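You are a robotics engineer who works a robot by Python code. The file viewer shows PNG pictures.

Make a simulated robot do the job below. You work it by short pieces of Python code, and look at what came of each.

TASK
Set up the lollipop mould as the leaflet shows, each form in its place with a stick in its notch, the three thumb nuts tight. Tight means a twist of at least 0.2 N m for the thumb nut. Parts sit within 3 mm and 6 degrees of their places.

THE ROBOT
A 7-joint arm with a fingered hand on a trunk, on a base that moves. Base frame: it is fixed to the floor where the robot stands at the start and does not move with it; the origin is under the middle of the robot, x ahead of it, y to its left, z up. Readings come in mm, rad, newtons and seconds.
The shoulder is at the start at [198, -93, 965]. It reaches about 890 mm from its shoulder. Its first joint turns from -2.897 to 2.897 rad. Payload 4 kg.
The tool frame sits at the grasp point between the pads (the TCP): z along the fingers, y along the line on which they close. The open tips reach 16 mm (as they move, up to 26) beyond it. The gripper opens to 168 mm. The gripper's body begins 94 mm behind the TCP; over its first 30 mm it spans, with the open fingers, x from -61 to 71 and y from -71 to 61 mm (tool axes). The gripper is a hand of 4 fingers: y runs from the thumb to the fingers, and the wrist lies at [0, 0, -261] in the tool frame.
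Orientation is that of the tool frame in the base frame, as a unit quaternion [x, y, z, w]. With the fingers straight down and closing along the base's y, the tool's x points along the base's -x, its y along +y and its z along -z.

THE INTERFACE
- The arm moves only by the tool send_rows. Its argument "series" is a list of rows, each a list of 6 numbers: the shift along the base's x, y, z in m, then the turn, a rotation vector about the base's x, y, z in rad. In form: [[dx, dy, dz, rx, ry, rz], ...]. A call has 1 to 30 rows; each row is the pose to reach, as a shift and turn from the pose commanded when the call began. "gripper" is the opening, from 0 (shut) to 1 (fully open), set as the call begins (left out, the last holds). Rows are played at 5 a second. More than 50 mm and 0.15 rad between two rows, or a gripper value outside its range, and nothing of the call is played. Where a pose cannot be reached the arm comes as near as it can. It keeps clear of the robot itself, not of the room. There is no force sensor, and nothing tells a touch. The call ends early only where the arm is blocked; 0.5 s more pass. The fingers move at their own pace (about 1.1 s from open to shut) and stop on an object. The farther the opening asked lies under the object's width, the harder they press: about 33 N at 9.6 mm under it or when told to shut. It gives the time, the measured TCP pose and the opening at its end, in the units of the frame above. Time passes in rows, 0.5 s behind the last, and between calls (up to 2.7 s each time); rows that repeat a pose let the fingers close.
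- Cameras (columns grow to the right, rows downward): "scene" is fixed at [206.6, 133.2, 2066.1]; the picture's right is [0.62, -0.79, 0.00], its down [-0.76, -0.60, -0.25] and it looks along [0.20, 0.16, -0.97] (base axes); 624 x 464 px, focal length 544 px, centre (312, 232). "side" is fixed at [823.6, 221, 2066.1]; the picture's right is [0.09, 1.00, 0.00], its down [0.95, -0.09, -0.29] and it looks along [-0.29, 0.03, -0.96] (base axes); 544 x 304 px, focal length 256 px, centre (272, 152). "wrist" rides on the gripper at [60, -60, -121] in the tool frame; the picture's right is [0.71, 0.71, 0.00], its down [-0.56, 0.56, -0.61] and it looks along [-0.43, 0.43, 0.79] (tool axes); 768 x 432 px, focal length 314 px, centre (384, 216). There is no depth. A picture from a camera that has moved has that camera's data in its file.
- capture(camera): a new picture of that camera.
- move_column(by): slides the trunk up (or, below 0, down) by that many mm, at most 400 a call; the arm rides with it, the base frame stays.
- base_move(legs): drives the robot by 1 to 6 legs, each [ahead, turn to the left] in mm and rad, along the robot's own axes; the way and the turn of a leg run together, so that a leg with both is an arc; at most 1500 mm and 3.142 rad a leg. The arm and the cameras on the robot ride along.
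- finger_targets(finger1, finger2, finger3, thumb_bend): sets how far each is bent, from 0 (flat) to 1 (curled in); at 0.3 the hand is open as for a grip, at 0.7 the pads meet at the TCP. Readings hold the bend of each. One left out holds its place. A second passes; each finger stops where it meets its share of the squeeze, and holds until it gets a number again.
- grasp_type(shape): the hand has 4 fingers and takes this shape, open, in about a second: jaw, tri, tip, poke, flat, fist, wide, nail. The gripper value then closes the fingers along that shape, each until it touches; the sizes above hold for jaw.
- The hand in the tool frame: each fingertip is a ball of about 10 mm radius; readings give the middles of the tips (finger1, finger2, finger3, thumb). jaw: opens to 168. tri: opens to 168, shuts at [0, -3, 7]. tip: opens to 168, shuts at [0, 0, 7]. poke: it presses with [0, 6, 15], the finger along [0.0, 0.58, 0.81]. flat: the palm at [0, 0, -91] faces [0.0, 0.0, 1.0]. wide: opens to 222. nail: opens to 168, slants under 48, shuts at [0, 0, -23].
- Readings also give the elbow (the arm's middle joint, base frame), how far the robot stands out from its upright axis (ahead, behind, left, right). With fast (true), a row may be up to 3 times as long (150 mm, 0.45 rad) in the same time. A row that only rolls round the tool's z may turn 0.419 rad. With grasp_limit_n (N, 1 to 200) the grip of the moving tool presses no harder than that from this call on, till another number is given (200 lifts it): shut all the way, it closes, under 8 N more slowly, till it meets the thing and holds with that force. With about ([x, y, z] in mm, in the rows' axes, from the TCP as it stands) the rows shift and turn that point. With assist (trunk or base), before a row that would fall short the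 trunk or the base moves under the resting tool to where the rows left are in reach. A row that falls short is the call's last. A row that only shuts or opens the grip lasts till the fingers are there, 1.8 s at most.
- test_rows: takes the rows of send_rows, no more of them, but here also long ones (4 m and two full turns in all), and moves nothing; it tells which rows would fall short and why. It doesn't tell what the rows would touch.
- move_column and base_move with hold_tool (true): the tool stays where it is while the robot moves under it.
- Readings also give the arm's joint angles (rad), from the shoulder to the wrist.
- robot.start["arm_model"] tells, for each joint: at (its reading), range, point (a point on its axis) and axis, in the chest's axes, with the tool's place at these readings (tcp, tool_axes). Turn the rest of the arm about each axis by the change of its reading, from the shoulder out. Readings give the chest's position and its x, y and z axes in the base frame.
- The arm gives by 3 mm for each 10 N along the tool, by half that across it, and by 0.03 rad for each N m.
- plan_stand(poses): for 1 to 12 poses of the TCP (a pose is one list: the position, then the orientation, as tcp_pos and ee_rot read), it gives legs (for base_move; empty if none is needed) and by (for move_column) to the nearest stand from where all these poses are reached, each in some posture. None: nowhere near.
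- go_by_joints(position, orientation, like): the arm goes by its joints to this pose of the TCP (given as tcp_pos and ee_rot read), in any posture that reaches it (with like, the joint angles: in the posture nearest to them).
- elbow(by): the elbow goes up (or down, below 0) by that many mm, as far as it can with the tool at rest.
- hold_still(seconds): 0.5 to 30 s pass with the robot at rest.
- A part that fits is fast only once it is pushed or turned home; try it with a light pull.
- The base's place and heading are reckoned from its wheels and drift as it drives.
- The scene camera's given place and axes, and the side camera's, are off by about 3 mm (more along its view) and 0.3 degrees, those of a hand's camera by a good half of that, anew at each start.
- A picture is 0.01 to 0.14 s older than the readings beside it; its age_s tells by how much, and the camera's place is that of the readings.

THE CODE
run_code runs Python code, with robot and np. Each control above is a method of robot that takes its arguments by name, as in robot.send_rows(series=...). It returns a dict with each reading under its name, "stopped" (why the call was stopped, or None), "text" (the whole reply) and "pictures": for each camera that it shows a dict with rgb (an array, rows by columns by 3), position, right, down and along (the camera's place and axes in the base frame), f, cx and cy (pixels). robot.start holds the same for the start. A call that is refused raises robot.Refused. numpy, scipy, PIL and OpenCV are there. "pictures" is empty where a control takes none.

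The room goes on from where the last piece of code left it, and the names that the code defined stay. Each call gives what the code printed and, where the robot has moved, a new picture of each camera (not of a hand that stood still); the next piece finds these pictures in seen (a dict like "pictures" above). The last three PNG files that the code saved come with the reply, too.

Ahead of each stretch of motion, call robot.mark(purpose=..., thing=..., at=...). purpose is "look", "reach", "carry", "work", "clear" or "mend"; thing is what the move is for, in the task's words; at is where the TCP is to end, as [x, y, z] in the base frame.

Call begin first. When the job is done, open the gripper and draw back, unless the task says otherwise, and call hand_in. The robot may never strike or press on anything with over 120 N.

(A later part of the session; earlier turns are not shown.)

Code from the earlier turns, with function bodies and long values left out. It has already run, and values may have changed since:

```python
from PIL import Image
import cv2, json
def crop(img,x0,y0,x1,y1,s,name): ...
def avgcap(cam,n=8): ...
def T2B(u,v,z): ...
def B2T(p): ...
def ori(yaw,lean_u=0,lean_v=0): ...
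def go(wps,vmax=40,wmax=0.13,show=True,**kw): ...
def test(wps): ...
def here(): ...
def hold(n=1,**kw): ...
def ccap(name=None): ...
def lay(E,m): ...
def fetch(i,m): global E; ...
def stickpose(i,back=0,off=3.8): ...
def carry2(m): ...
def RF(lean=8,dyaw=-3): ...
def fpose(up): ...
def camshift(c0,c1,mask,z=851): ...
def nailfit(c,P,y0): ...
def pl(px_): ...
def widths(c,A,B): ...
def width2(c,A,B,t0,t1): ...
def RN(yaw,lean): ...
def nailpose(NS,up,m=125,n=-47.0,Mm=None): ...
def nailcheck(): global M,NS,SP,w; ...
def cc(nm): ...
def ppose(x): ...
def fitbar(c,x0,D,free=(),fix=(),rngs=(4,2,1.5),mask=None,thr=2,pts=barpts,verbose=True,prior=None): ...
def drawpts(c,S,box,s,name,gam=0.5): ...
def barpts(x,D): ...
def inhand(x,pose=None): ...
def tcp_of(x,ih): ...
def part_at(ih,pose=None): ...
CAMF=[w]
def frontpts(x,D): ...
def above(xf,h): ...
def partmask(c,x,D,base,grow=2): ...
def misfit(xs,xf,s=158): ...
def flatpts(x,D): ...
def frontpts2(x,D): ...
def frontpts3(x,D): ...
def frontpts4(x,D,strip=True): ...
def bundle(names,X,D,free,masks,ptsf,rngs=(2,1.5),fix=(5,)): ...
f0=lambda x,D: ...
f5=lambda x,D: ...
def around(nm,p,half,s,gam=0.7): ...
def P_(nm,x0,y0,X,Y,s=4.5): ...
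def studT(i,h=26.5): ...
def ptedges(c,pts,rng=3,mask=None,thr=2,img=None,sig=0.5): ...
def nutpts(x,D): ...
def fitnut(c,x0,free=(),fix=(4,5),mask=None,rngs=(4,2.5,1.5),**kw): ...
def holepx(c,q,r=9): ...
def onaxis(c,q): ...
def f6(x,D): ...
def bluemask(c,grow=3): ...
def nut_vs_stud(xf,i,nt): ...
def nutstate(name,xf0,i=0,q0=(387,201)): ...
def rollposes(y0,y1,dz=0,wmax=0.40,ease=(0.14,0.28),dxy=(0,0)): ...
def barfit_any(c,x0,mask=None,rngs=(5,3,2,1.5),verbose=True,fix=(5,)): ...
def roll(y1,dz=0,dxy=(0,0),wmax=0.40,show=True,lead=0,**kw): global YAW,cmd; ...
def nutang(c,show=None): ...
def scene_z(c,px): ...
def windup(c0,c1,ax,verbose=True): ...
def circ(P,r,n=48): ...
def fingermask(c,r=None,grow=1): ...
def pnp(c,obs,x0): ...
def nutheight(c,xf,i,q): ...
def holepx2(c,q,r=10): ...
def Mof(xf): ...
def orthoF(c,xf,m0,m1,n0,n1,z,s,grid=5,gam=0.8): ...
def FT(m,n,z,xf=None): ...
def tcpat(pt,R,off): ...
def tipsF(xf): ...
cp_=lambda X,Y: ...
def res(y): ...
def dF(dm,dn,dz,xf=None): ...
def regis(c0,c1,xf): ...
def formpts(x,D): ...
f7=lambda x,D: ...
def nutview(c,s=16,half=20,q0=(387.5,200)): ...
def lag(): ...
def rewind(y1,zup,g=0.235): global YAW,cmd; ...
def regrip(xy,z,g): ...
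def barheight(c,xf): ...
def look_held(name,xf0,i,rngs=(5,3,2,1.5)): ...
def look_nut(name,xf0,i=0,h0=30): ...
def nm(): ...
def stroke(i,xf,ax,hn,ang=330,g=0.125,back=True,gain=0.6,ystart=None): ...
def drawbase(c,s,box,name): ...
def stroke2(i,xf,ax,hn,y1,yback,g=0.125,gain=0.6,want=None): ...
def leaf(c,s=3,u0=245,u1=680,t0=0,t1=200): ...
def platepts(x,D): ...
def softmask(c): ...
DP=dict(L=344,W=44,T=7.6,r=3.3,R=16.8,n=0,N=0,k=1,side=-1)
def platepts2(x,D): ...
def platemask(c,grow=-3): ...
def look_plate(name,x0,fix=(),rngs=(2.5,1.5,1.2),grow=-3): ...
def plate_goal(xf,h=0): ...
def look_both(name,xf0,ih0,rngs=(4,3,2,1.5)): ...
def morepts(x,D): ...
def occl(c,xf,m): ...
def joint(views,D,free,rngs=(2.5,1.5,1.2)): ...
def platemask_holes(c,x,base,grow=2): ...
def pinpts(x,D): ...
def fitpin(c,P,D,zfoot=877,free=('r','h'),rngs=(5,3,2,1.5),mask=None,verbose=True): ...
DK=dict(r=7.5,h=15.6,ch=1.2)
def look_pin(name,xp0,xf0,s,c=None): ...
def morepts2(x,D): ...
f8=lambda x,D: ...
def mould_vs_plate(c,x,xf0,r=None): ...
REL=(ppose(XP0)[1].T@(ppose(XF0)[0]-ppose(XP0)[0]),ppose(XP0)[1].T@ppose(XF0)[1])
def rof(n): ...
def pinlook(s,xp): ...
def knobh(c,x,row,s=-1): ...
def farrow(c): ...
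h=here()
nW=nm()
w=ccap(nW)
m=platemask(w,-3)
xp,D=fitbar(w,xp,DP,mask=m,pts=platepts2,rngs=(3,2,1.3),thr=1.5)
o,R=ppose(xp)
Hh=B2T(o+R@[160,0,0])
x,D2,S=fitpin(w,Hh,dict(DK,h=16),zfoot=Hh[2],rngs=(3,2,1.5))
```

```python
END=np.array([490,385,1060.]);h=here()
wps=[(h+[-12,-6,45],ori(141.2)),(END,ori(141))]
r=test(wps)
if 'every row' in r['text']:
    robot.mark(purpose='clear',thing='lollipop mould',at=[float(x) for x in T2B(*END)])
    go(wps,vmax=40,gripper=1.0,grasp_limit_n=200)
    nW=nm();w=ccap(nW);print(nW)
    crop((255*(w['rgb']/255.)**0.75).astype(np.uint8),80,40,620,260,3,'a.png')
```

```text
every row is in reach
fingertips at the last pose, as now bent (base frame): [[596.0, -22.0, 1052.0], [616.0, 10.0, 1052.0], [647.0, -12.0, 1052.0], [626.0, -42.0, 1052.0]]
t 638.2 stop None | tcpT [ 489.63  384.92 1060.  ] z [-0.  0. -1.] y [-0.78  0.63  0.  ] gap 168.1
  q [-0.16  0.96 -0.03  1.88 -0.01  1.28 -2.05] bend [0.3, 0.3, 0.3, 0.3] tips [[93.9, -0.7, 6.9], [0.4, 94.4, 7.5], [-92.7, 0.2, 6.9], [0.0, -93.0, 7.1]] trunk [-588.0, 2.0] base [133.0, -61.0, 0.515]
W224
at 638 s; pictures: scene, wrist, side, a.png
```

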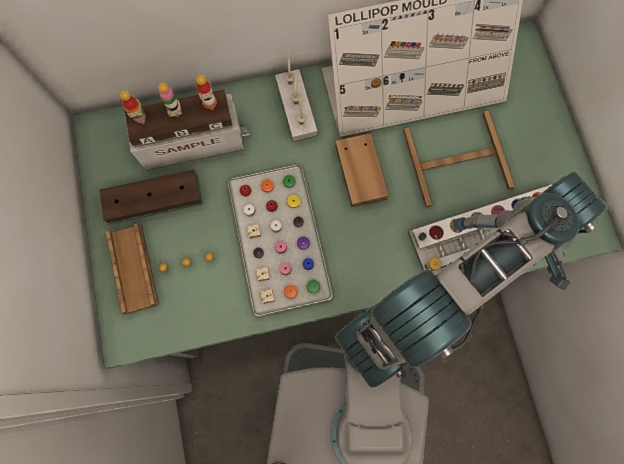

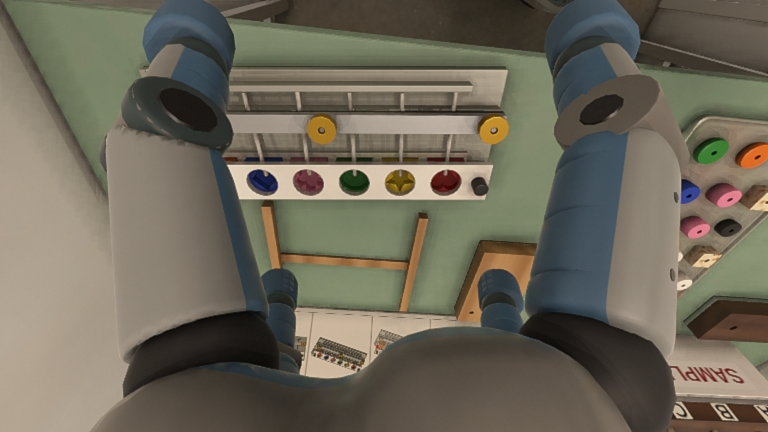

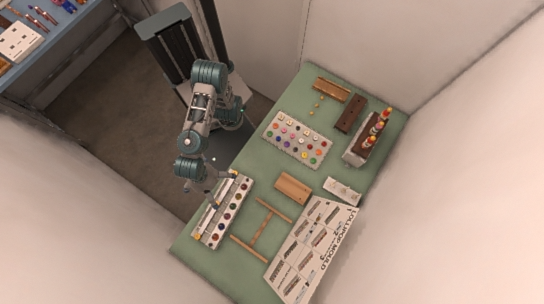

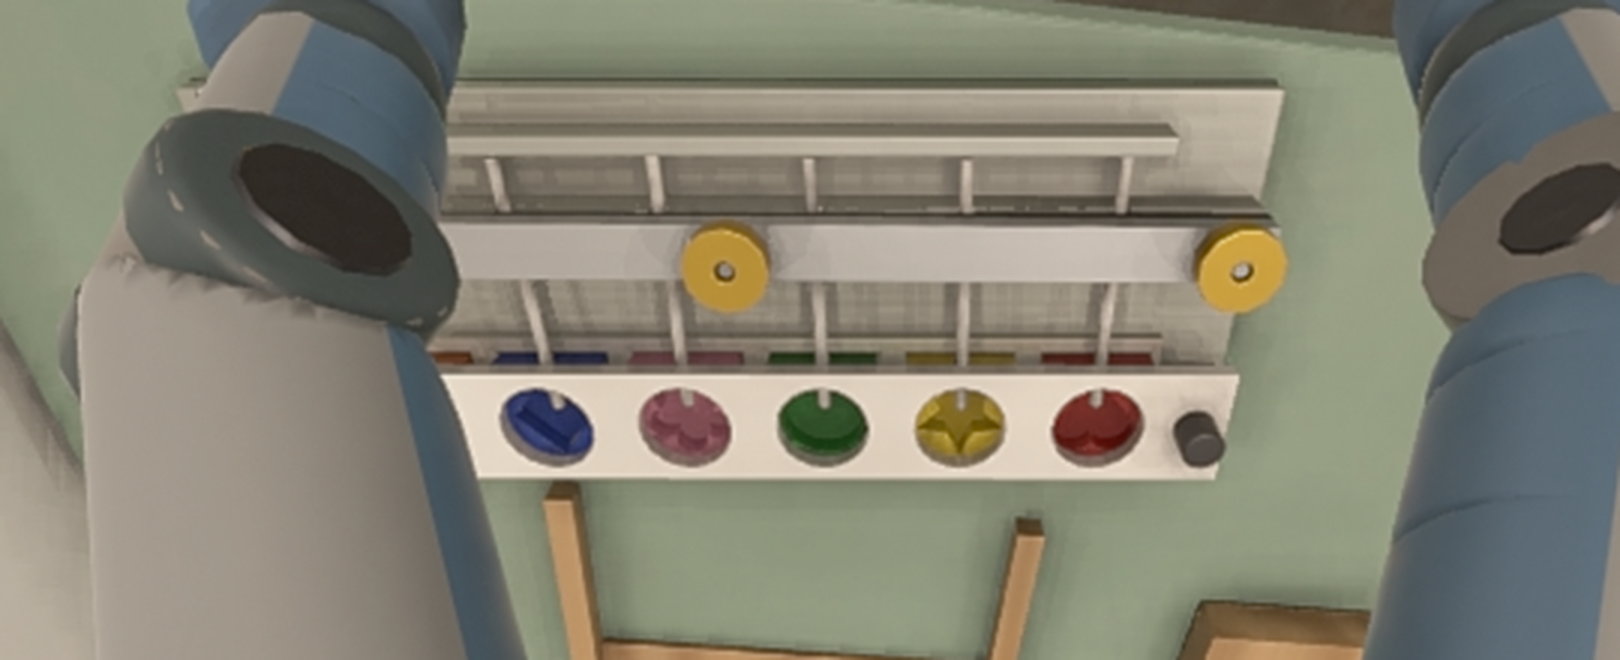

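```python
s0=robot.start['pictures'];s1=avgcap('scene',4);d1=avgcap('side',4)
A=np.hstack([s0['scene']['rgb'][0:380,60:624],s1['rgb'][0:380,60:624]]);A=cv2.resize(A,None,fx=1.6,fy=1.6,interpolation=cv2.INTER_CUBIC)
Image.fromarray(A).save('a.png')
B=np.hstack([s0['side']['rgb'][50:304,160:420],d1['rgb'][50:304,160:420]]);Image.fromarray(cv2.resize(B,None,fx=3.3,fy=3.3,interpolation=cv2.INTER_CUBIC)).save('b.png')
```

```text
at 638 s; pictures: a.png, b.png
```

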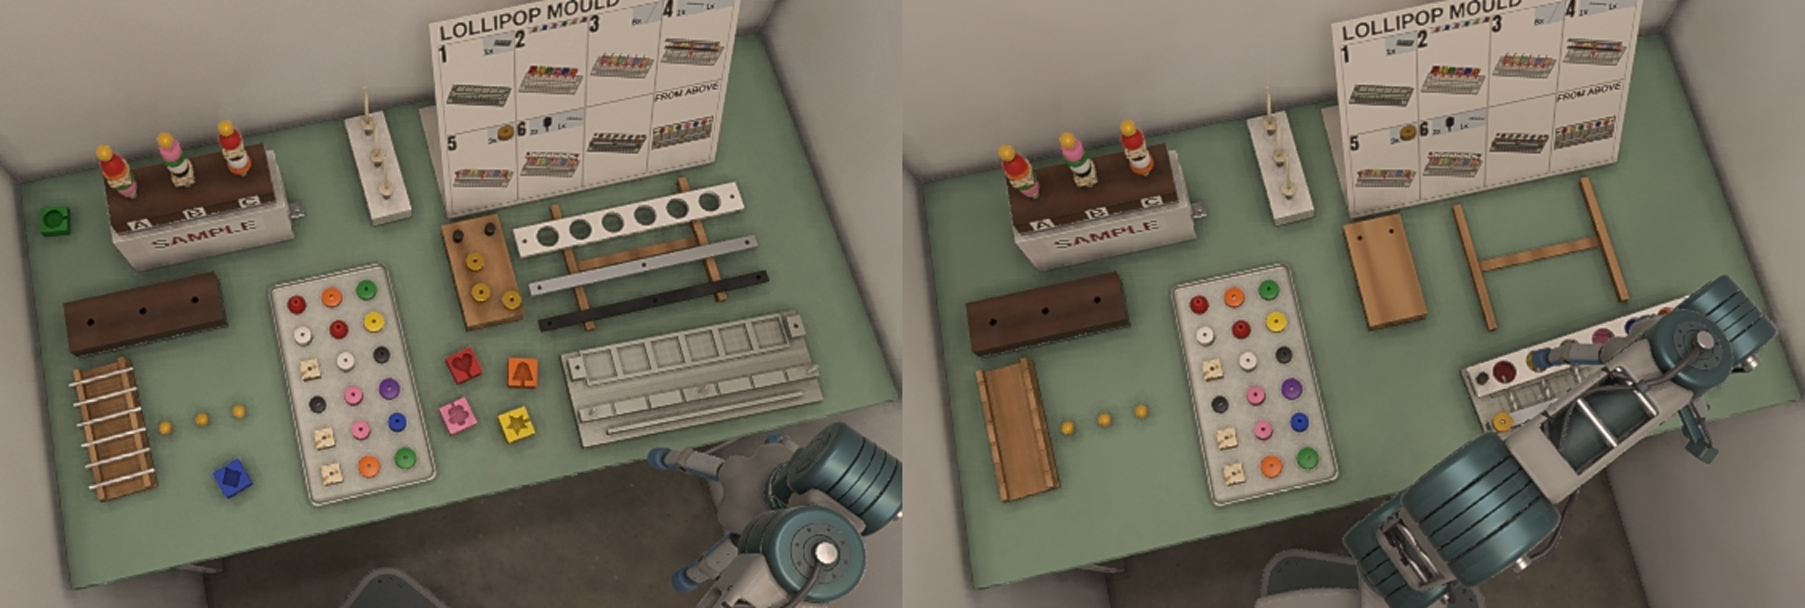

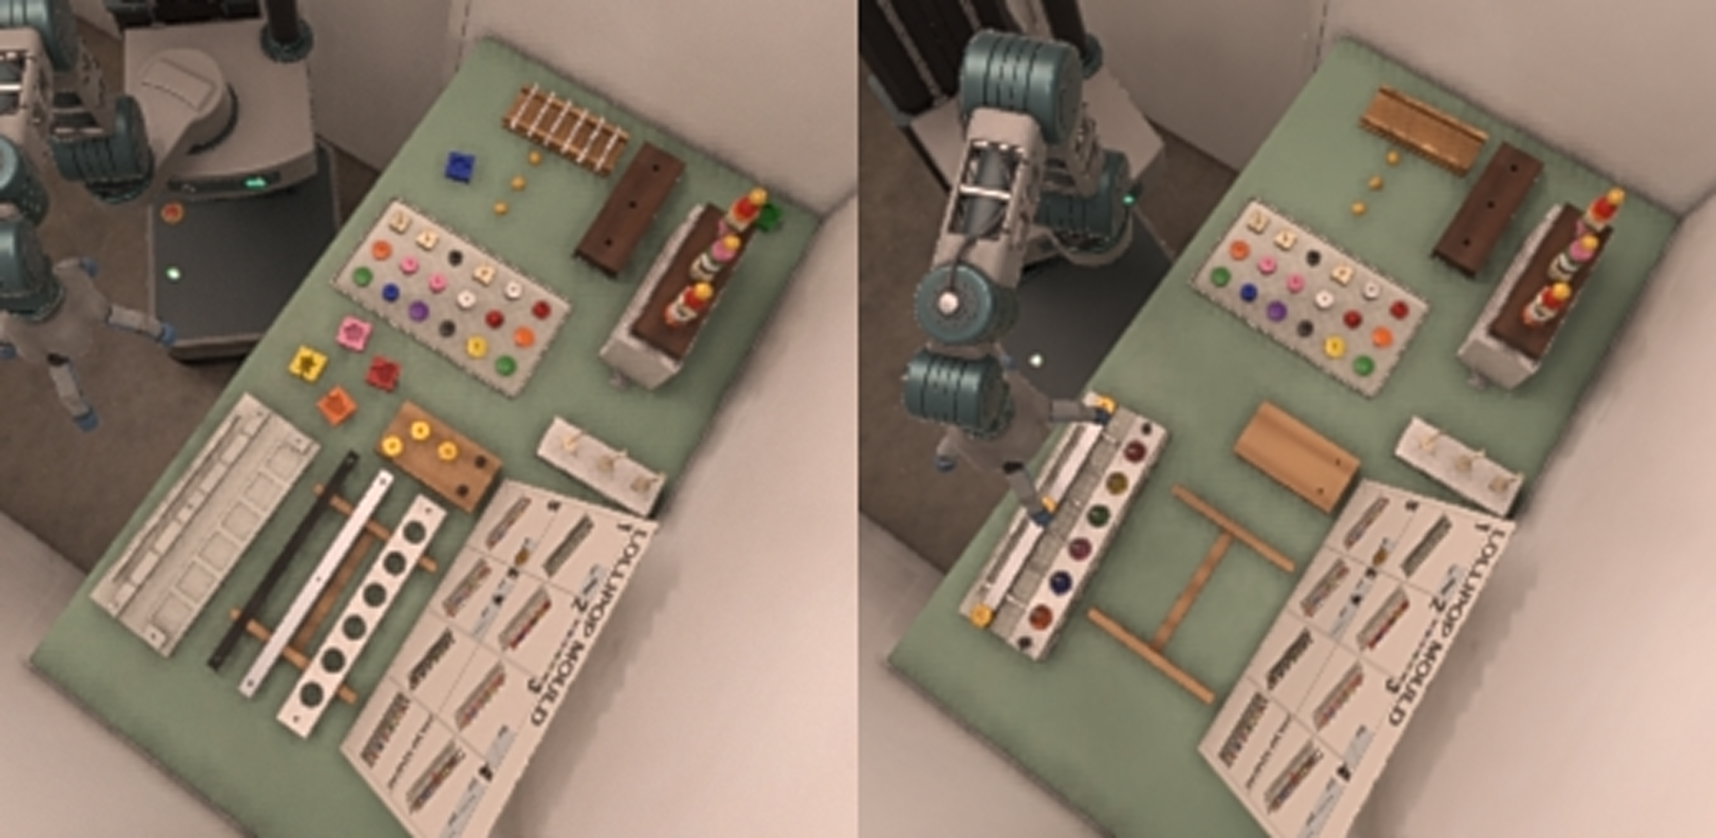

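Request:
hand_in()

```text
Handed in.
```

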